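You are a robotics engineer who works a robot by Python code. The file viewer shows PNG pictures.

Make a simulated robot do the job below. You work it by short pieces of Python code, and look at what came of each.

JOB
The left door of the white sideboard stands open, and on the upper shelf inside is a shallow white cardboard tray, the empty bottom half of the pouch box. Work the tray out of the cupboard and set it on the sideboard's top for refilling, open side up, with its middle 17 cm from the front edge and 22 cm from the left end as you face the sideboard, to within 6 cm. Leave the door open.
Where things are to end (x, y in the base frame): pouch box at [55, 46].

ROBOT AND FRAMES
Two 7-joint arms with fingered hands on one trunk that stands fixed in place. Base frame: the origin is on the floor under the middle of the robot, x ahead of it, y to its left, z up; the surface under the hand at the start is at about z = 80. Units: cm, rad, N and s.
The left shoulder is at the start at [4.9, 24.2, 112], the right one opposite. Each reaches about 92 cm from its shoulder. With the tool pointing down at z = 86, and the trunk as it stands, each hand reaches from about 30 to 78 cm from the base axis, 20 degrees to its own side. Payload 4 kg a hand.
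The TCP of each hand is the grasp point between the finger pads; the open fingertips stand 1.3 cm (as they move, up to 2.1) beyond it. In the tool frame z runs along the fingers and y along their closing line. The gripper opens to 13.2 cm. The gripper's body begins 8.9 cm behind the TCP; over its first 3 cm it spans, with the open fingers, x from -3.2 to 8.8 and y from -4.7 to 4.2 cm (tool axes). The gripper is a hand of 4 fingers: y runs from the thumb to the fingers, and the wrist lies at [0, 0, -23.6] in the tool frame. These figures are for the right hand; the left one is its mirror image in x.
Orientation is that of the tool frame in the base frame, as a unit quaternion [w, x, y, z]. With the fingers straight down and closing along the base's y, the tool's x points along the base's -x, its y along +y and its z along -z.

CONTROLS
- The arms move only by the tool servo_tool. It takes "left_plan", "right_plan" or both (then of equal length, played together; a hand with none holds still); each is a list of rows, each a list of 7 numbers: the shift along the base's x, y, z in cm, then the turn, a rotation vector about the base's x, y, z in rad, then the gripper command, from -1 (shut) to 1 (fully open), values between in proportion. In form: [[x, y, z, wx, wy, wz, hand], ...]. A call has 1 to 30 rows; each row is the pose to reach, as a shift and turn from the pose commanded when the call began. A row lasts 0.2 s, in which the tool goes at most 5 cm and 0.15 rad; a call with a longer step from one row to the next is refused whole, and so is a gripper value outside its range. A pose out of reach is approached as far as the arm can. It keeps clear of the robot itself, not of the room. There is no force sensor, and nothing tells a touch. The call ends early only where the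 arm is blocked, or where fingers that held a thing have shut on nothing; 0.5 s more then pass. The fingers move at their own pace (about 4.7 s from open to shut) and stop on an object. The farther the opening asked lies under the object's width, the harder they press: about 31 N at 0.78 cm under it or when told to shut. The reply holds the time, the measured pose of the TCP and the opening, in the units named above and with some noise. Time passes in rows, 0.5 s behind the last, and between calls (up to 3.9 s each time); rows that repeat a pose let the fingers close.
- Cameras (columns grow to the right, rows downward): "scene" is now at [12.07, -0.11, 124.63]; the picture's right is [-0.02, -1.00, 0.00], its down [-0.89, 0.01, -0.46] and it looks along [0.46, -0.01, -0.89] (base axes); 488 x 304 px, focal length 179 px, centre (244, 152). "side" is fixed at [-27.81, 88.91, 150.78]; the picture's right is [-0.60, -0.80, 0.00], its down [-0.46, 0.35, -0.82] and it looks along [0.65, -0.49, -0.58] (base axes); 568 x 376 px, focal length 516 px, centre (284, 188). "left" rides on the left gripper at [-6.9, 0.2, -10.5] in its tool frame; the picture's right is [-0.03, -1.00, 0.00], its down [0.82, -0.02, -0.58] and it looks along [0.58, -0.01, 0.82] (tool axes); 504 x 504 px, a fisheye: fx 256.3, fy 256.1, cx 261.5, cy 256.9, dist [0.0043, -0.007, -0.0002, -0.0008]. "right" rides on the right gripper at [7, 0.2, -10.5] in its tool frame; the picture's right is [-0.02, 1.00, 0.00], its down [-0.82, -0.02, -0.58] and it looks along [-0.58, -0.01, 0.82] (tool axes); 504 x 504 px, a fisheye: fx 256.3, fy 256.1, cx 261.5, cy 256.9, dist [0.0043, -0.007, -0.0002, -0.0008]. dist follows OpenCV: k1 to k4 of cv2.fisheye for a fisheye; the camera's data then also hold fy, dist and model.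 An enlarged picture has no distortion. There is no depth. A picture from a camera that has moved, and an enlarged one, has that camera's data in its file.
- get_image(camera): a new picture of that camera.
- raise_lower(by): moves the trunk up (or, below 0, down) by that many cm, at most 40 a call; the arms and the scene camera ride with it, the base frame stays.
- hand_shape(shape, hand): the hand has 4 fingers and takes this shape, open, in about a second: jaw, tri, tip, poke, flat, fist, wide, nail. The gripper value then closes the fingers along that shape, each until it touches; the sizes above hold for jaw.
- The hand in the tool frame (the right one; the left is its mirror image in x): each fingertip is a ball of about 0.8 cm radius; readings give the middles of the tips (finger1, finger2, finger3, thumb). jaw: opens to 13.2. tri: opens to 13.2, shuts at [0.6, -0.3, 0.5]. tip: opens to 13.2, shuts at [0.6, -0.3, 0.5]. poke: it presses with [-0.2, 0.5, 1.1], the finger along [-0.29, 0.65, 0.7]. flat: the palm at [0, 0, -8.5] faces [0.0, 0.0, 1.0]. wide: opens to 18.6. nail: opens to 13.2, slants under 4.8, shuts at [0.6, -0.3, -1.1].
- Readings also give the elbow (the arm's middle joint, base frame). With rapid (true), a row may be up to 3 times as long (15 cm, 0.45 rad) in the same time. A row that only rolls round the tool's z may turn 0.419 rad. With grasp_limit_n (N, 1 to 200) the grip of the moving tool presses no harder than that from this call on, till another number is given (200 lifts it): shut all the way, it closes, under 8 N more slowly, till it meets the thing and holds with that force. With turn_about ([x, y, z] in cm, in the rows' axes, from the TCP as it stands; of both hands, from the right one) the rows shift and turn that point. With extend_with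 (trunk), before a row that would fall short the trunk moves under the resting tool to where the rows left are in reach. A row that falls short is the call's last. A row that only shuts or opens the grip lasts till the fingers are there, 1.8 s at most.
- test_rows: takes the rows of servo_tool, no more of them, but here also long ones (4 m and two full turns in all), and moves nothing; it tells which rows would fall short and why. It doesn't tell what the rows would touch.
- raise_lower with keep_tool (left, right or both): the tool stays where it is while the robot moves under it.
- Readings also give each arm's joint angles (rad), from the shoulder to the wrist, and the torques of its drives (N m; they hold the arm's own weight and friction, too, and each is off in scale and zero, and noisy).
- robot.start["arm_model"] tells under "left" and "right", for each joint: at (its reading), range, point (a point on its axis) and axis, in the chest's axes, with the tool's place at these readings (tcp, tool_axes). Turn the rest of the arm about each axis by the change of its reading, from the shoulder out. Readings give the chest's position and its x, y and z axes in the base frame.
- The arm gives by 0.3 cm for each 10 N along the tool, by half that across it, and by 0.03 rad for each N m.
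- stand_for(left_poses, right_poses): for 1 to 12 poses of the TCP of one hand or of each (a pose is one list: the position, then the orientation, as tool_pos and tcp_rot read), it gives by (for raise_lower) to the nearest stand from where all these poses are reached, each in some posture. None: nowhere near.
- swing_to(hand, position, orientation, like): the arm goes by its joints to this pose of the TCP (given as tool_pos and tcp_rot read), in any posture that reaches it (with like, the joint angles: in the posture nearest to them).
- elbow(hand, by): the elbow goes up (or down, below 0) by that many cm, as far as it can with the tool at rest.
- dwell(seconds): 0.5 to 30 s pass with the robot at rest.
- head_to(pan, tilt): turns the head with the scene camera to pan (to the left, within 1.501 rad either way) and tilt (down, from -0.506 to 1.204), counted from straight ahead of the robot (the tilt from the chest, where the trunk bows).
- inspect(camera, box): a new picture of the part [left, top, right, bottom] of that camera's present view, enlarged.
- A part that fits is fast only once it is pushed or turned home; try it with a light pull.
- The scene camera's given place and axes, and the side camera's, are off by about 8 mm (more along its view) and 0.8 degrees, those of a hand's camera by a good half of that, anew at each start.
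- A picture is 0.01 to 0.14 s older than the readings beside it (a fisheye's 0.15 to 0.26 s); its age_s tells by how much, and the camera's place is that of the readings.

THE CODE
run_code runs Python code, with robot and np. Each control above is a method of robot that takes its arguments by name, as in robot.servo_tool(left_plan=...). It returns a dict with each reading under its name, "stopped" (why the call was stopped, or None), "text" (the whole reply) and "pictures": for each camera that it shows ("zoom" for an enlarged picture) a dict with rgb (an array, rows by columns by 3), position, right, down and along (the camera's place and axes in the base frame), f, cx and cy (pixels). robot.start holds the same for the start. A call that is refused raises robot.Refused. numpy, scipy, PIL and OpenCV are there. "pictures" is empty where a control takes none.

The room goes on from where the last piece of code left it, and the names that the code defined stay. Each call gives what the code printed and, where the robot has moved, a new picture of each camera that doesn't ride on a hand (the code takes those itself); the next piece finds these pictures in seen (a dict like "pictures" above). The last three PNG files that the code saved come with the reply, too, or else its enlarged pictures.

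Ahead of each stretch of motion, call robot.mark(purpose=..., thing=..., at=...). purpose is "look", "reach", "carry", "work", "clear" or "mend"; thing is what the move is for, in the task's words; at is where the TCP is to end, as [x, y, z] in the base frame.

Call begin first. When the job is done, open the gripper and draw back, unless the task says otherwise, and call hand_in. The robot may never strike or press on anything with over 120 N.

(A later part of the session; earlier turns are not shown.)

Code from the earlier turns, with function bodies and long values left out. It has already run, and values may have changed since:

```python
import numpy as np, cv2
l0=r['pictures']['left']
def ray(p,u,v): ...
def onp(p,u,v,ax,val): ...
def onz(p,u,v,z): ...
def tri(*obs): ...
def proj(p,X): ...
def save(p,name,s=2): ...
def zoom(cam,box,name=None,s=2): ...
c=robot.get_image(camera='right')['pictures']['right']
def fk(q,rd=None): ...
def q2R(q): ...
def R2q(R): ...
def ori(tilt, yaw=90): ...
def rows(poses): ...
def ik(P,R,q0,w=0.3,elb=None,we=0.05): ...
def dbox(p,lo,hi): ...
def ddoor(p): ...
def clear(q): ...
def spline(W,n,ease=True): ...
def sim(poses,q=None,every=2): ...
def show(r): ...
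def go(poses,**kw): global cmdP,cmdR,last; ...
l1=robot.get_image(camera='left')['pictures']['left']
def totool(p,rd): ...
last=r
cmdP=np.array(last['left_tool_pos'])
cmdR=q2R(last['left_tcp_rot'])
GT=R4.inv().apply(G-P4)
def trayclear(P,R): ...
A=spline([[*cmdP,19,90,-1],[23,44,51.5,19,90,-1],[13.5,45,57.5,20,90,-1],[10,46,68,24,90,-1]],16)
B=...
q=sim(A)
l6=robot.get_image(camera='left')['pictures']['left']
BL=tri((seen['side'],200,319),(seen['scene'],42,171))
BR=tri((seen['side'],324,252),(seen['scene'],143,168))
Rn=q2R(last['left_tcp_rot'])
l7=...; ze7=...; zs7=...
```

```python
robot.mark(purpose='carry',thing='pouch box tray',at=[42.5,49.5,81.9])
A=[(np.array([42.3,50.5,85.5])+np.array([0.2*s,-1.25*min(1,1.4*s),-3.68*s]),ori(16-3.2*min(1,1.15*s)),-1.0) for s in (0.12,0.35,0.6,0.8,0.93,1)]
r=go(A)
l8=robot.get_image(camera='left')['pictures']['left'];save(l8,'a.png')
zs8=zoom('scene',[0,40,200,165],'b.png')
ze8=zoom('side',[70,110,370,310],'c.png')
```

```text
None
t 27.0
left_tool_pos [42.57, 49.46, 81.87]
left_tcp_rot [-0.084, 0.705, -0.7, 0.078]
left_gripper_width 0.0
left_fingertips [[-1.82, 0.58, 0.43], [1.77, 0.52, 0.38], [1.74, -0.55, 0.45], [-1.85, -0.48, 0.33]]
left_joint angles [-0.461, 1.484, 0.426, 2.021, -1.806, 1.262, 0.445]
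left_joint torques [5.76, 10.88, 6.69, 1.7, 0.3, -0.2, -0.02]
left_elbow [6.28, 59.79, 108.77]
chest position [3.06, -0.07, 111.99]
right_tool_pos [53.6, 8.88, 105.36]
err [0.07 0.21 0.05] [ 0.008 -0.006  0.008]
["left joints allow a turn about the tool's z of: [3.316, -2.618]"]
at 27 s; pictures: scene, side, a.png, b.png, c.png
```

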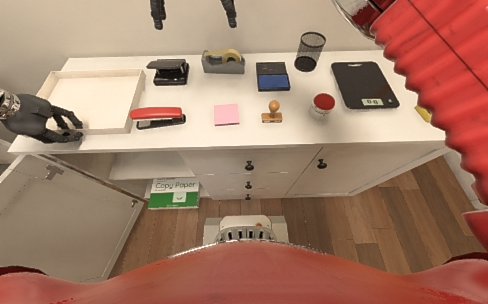

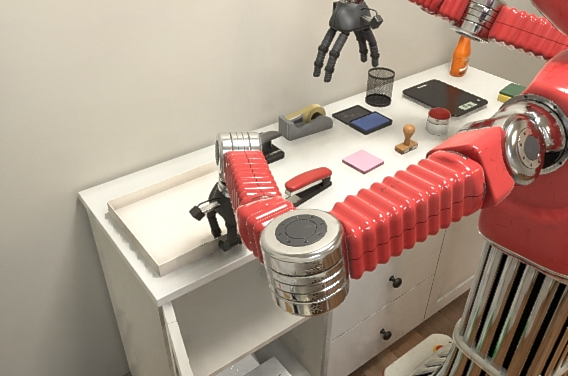

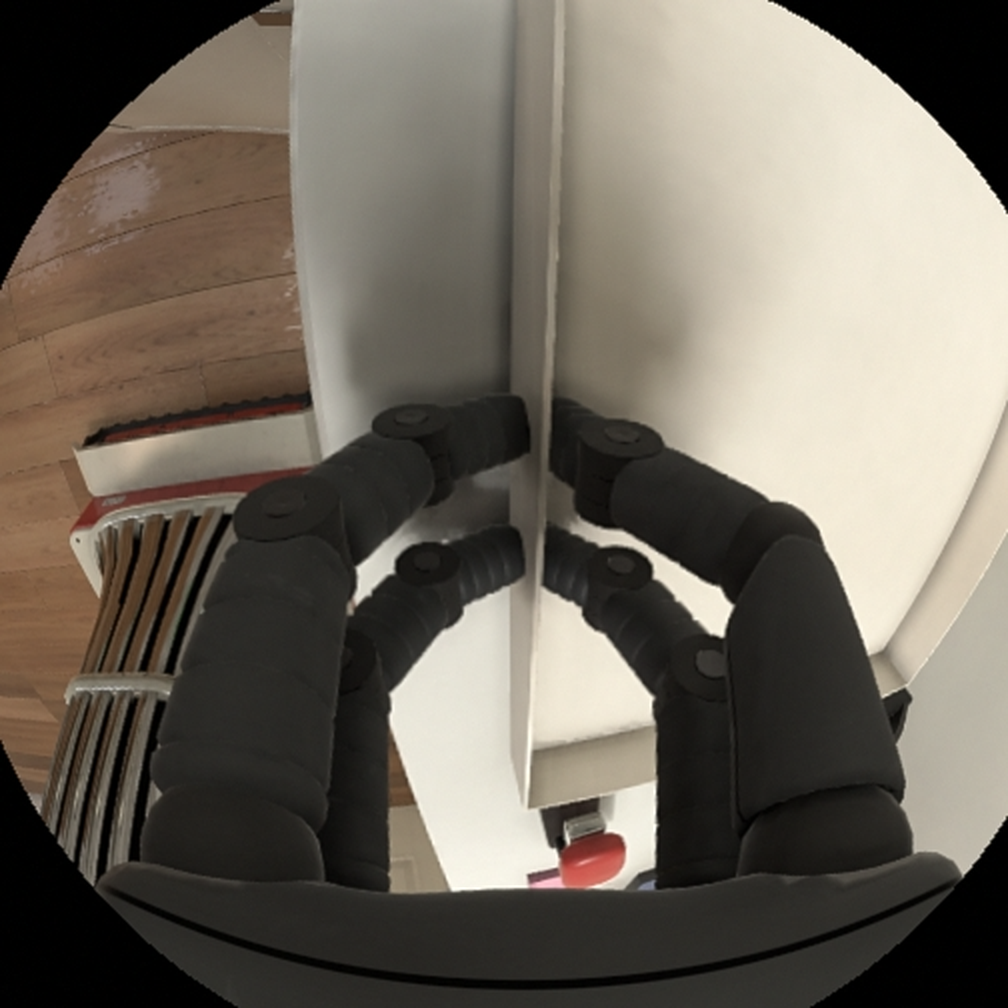

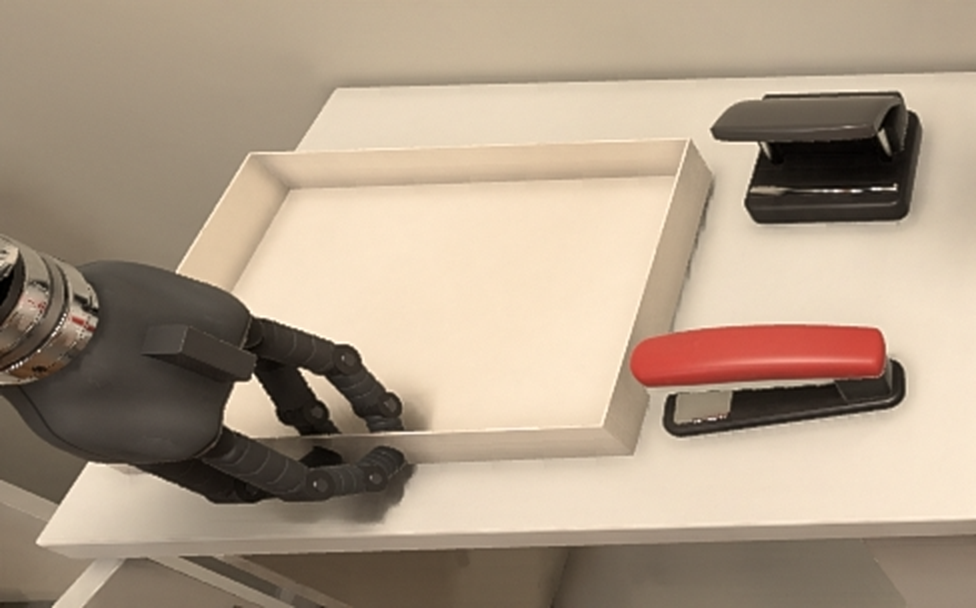

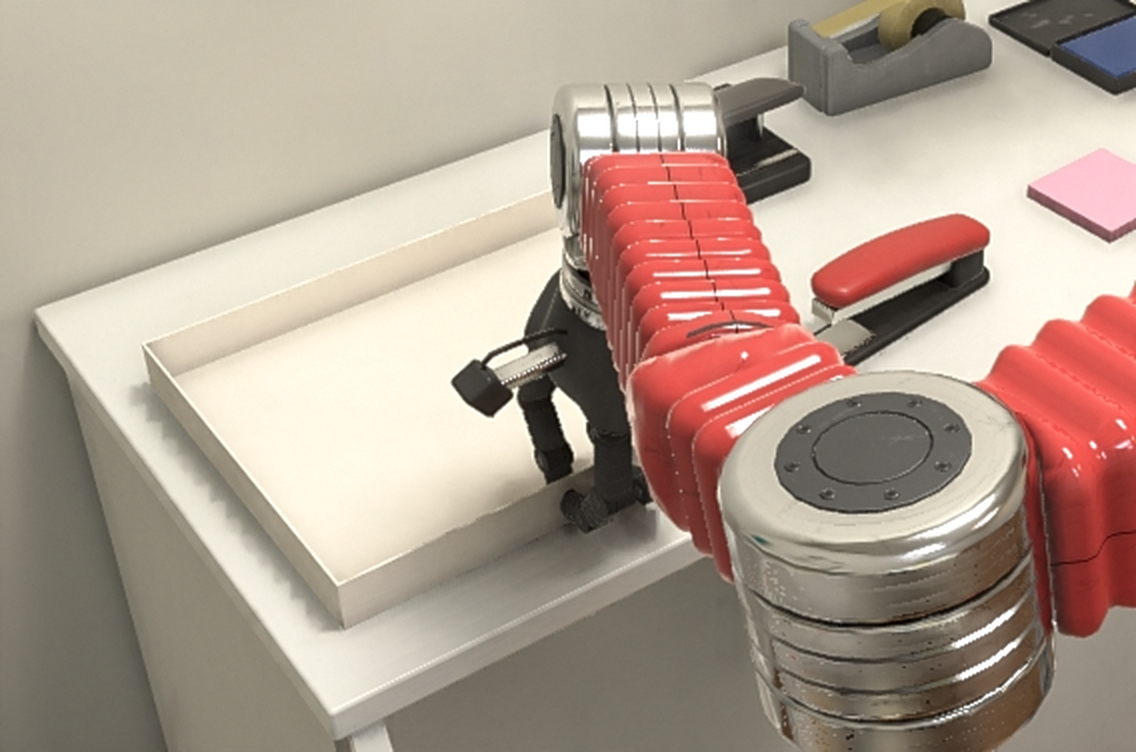

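```python
robot.mark(purpose='clear',thing='pouch box tray',at=[39,49.3,98])
P0=cmdP.copy()
A=[(P0,cmdR,-0.7)]
for dz,dx,g in ((0.6,0,-0.65),(2,0,-0.57),(4.2,-0.2,-0.48),(7,-0.7,-0.3),(10,-1.5,0),(13,-2.4,0.4),(15,-3.1,0.8),(16,-3.5,1)):
    A.append((P0+[dx,0,dz],cmdR,g))
print(robot.test_rows(left_plan=rows(A))['text'][:60])
r=go(A)
zs9=zoom('scene',[0,40,200,165],'b.png')
ze9=zoom('side',[70,110,370,310],'c.png')
l9=robot.get_image(camera='left')['pictures']['left'];save(l9,'a.png')
```

```text
every row is in reach
left fingertips at the last pose, as n
None
t 30.3
left_tool_pos [39.24, 49.42, 97.83]
left_tcp_rot [-0.083, 0.705, -0.7, 0.081]
left_gripper_width 6.07
left_fingertips [[-1.81, 3.9, 0.56], [1.84, 3.84, 0.55], [1.77, -3.8, 0.62], [-1.77, -3.93, 0.59]]
left_joint angles [-0.251, 1.398, 0.768, 2.105, -1.618, 1.785, 0.424]
left_joint torques [5.52, 14.2, 7.34, -0.08, -0.03, -0.32, 0.06]
left_elbow [5.51, 59.42, 107.53]
chest position [3.08, -0.05, 111.98]
right_tool_pos [53.6, 8.91, 105.36]
err [0.24 0.17 0.01] [ 0.002 -0.009  0.007]
["left joints allow a turn about the tool's z of: [3.316, -2.443]"]
at 31 s; pictures: scene, side, b.png, c.png, a.png
```

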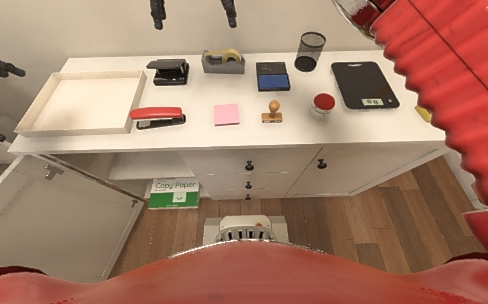

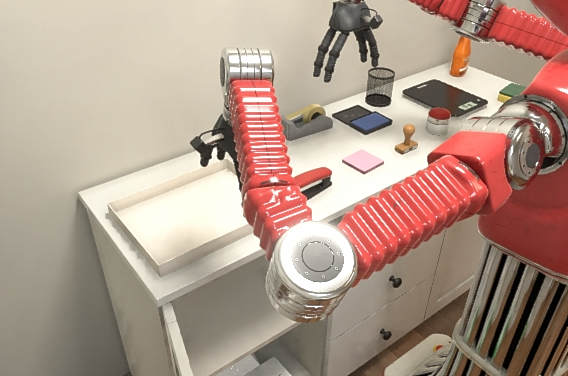

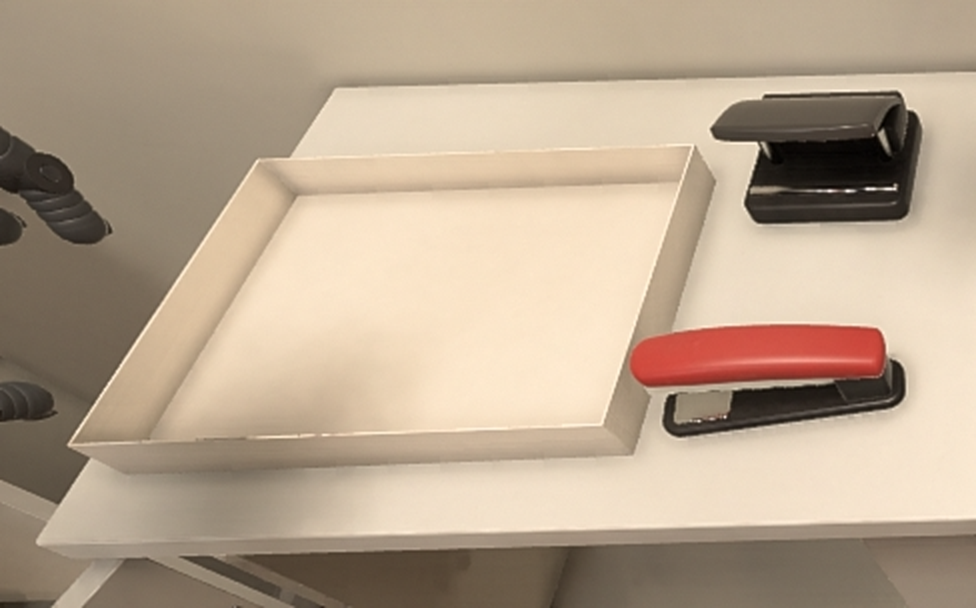

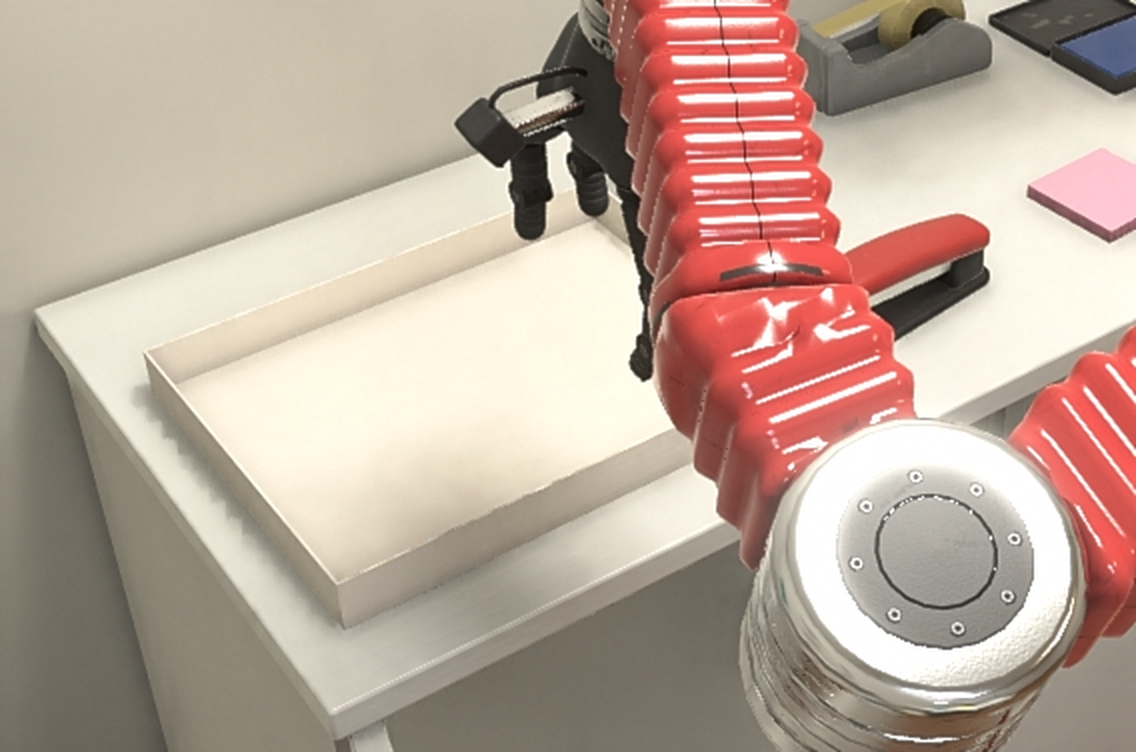

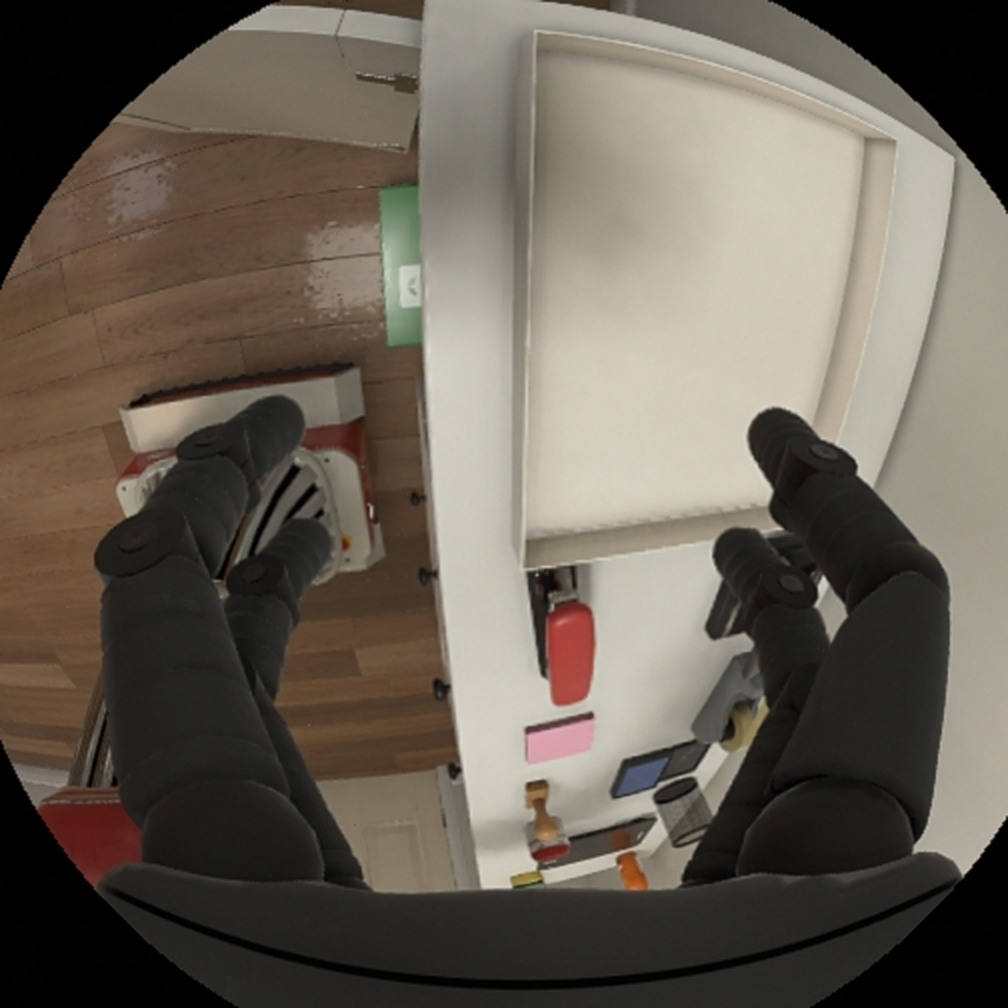

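```python
m=(onz(l9,525/2,569/2,83)+onz(l9,896/2,140/2,83))/2
print('hand cam middle',m,'front edge',onz(l9,421/2,200/2,80),'left end',onz(l9,660/2,20/2,80))
m2=np.mean([onz(zs9,u/2,v/2,83) for u,v in ((69,444),(603,425),(694,144),(258,159))],axis=0);k=onz(zs9,37/2,542/2,80)
print('scene middle',m2,'from corner',m2-k)
```

```text
hand cam middle [55.454 49.717 83.   ] front edge [37.743 56.458 80.   ] left end [50.474 68.643 80.   ]
scene middle [53.878 48.808 83.   ] from corner [ 17.246 -17.299   3.   ]
at 31 s; pictures: none, as the robot has not moved
```

Request:
hand_in()

```text
Handed in.
```

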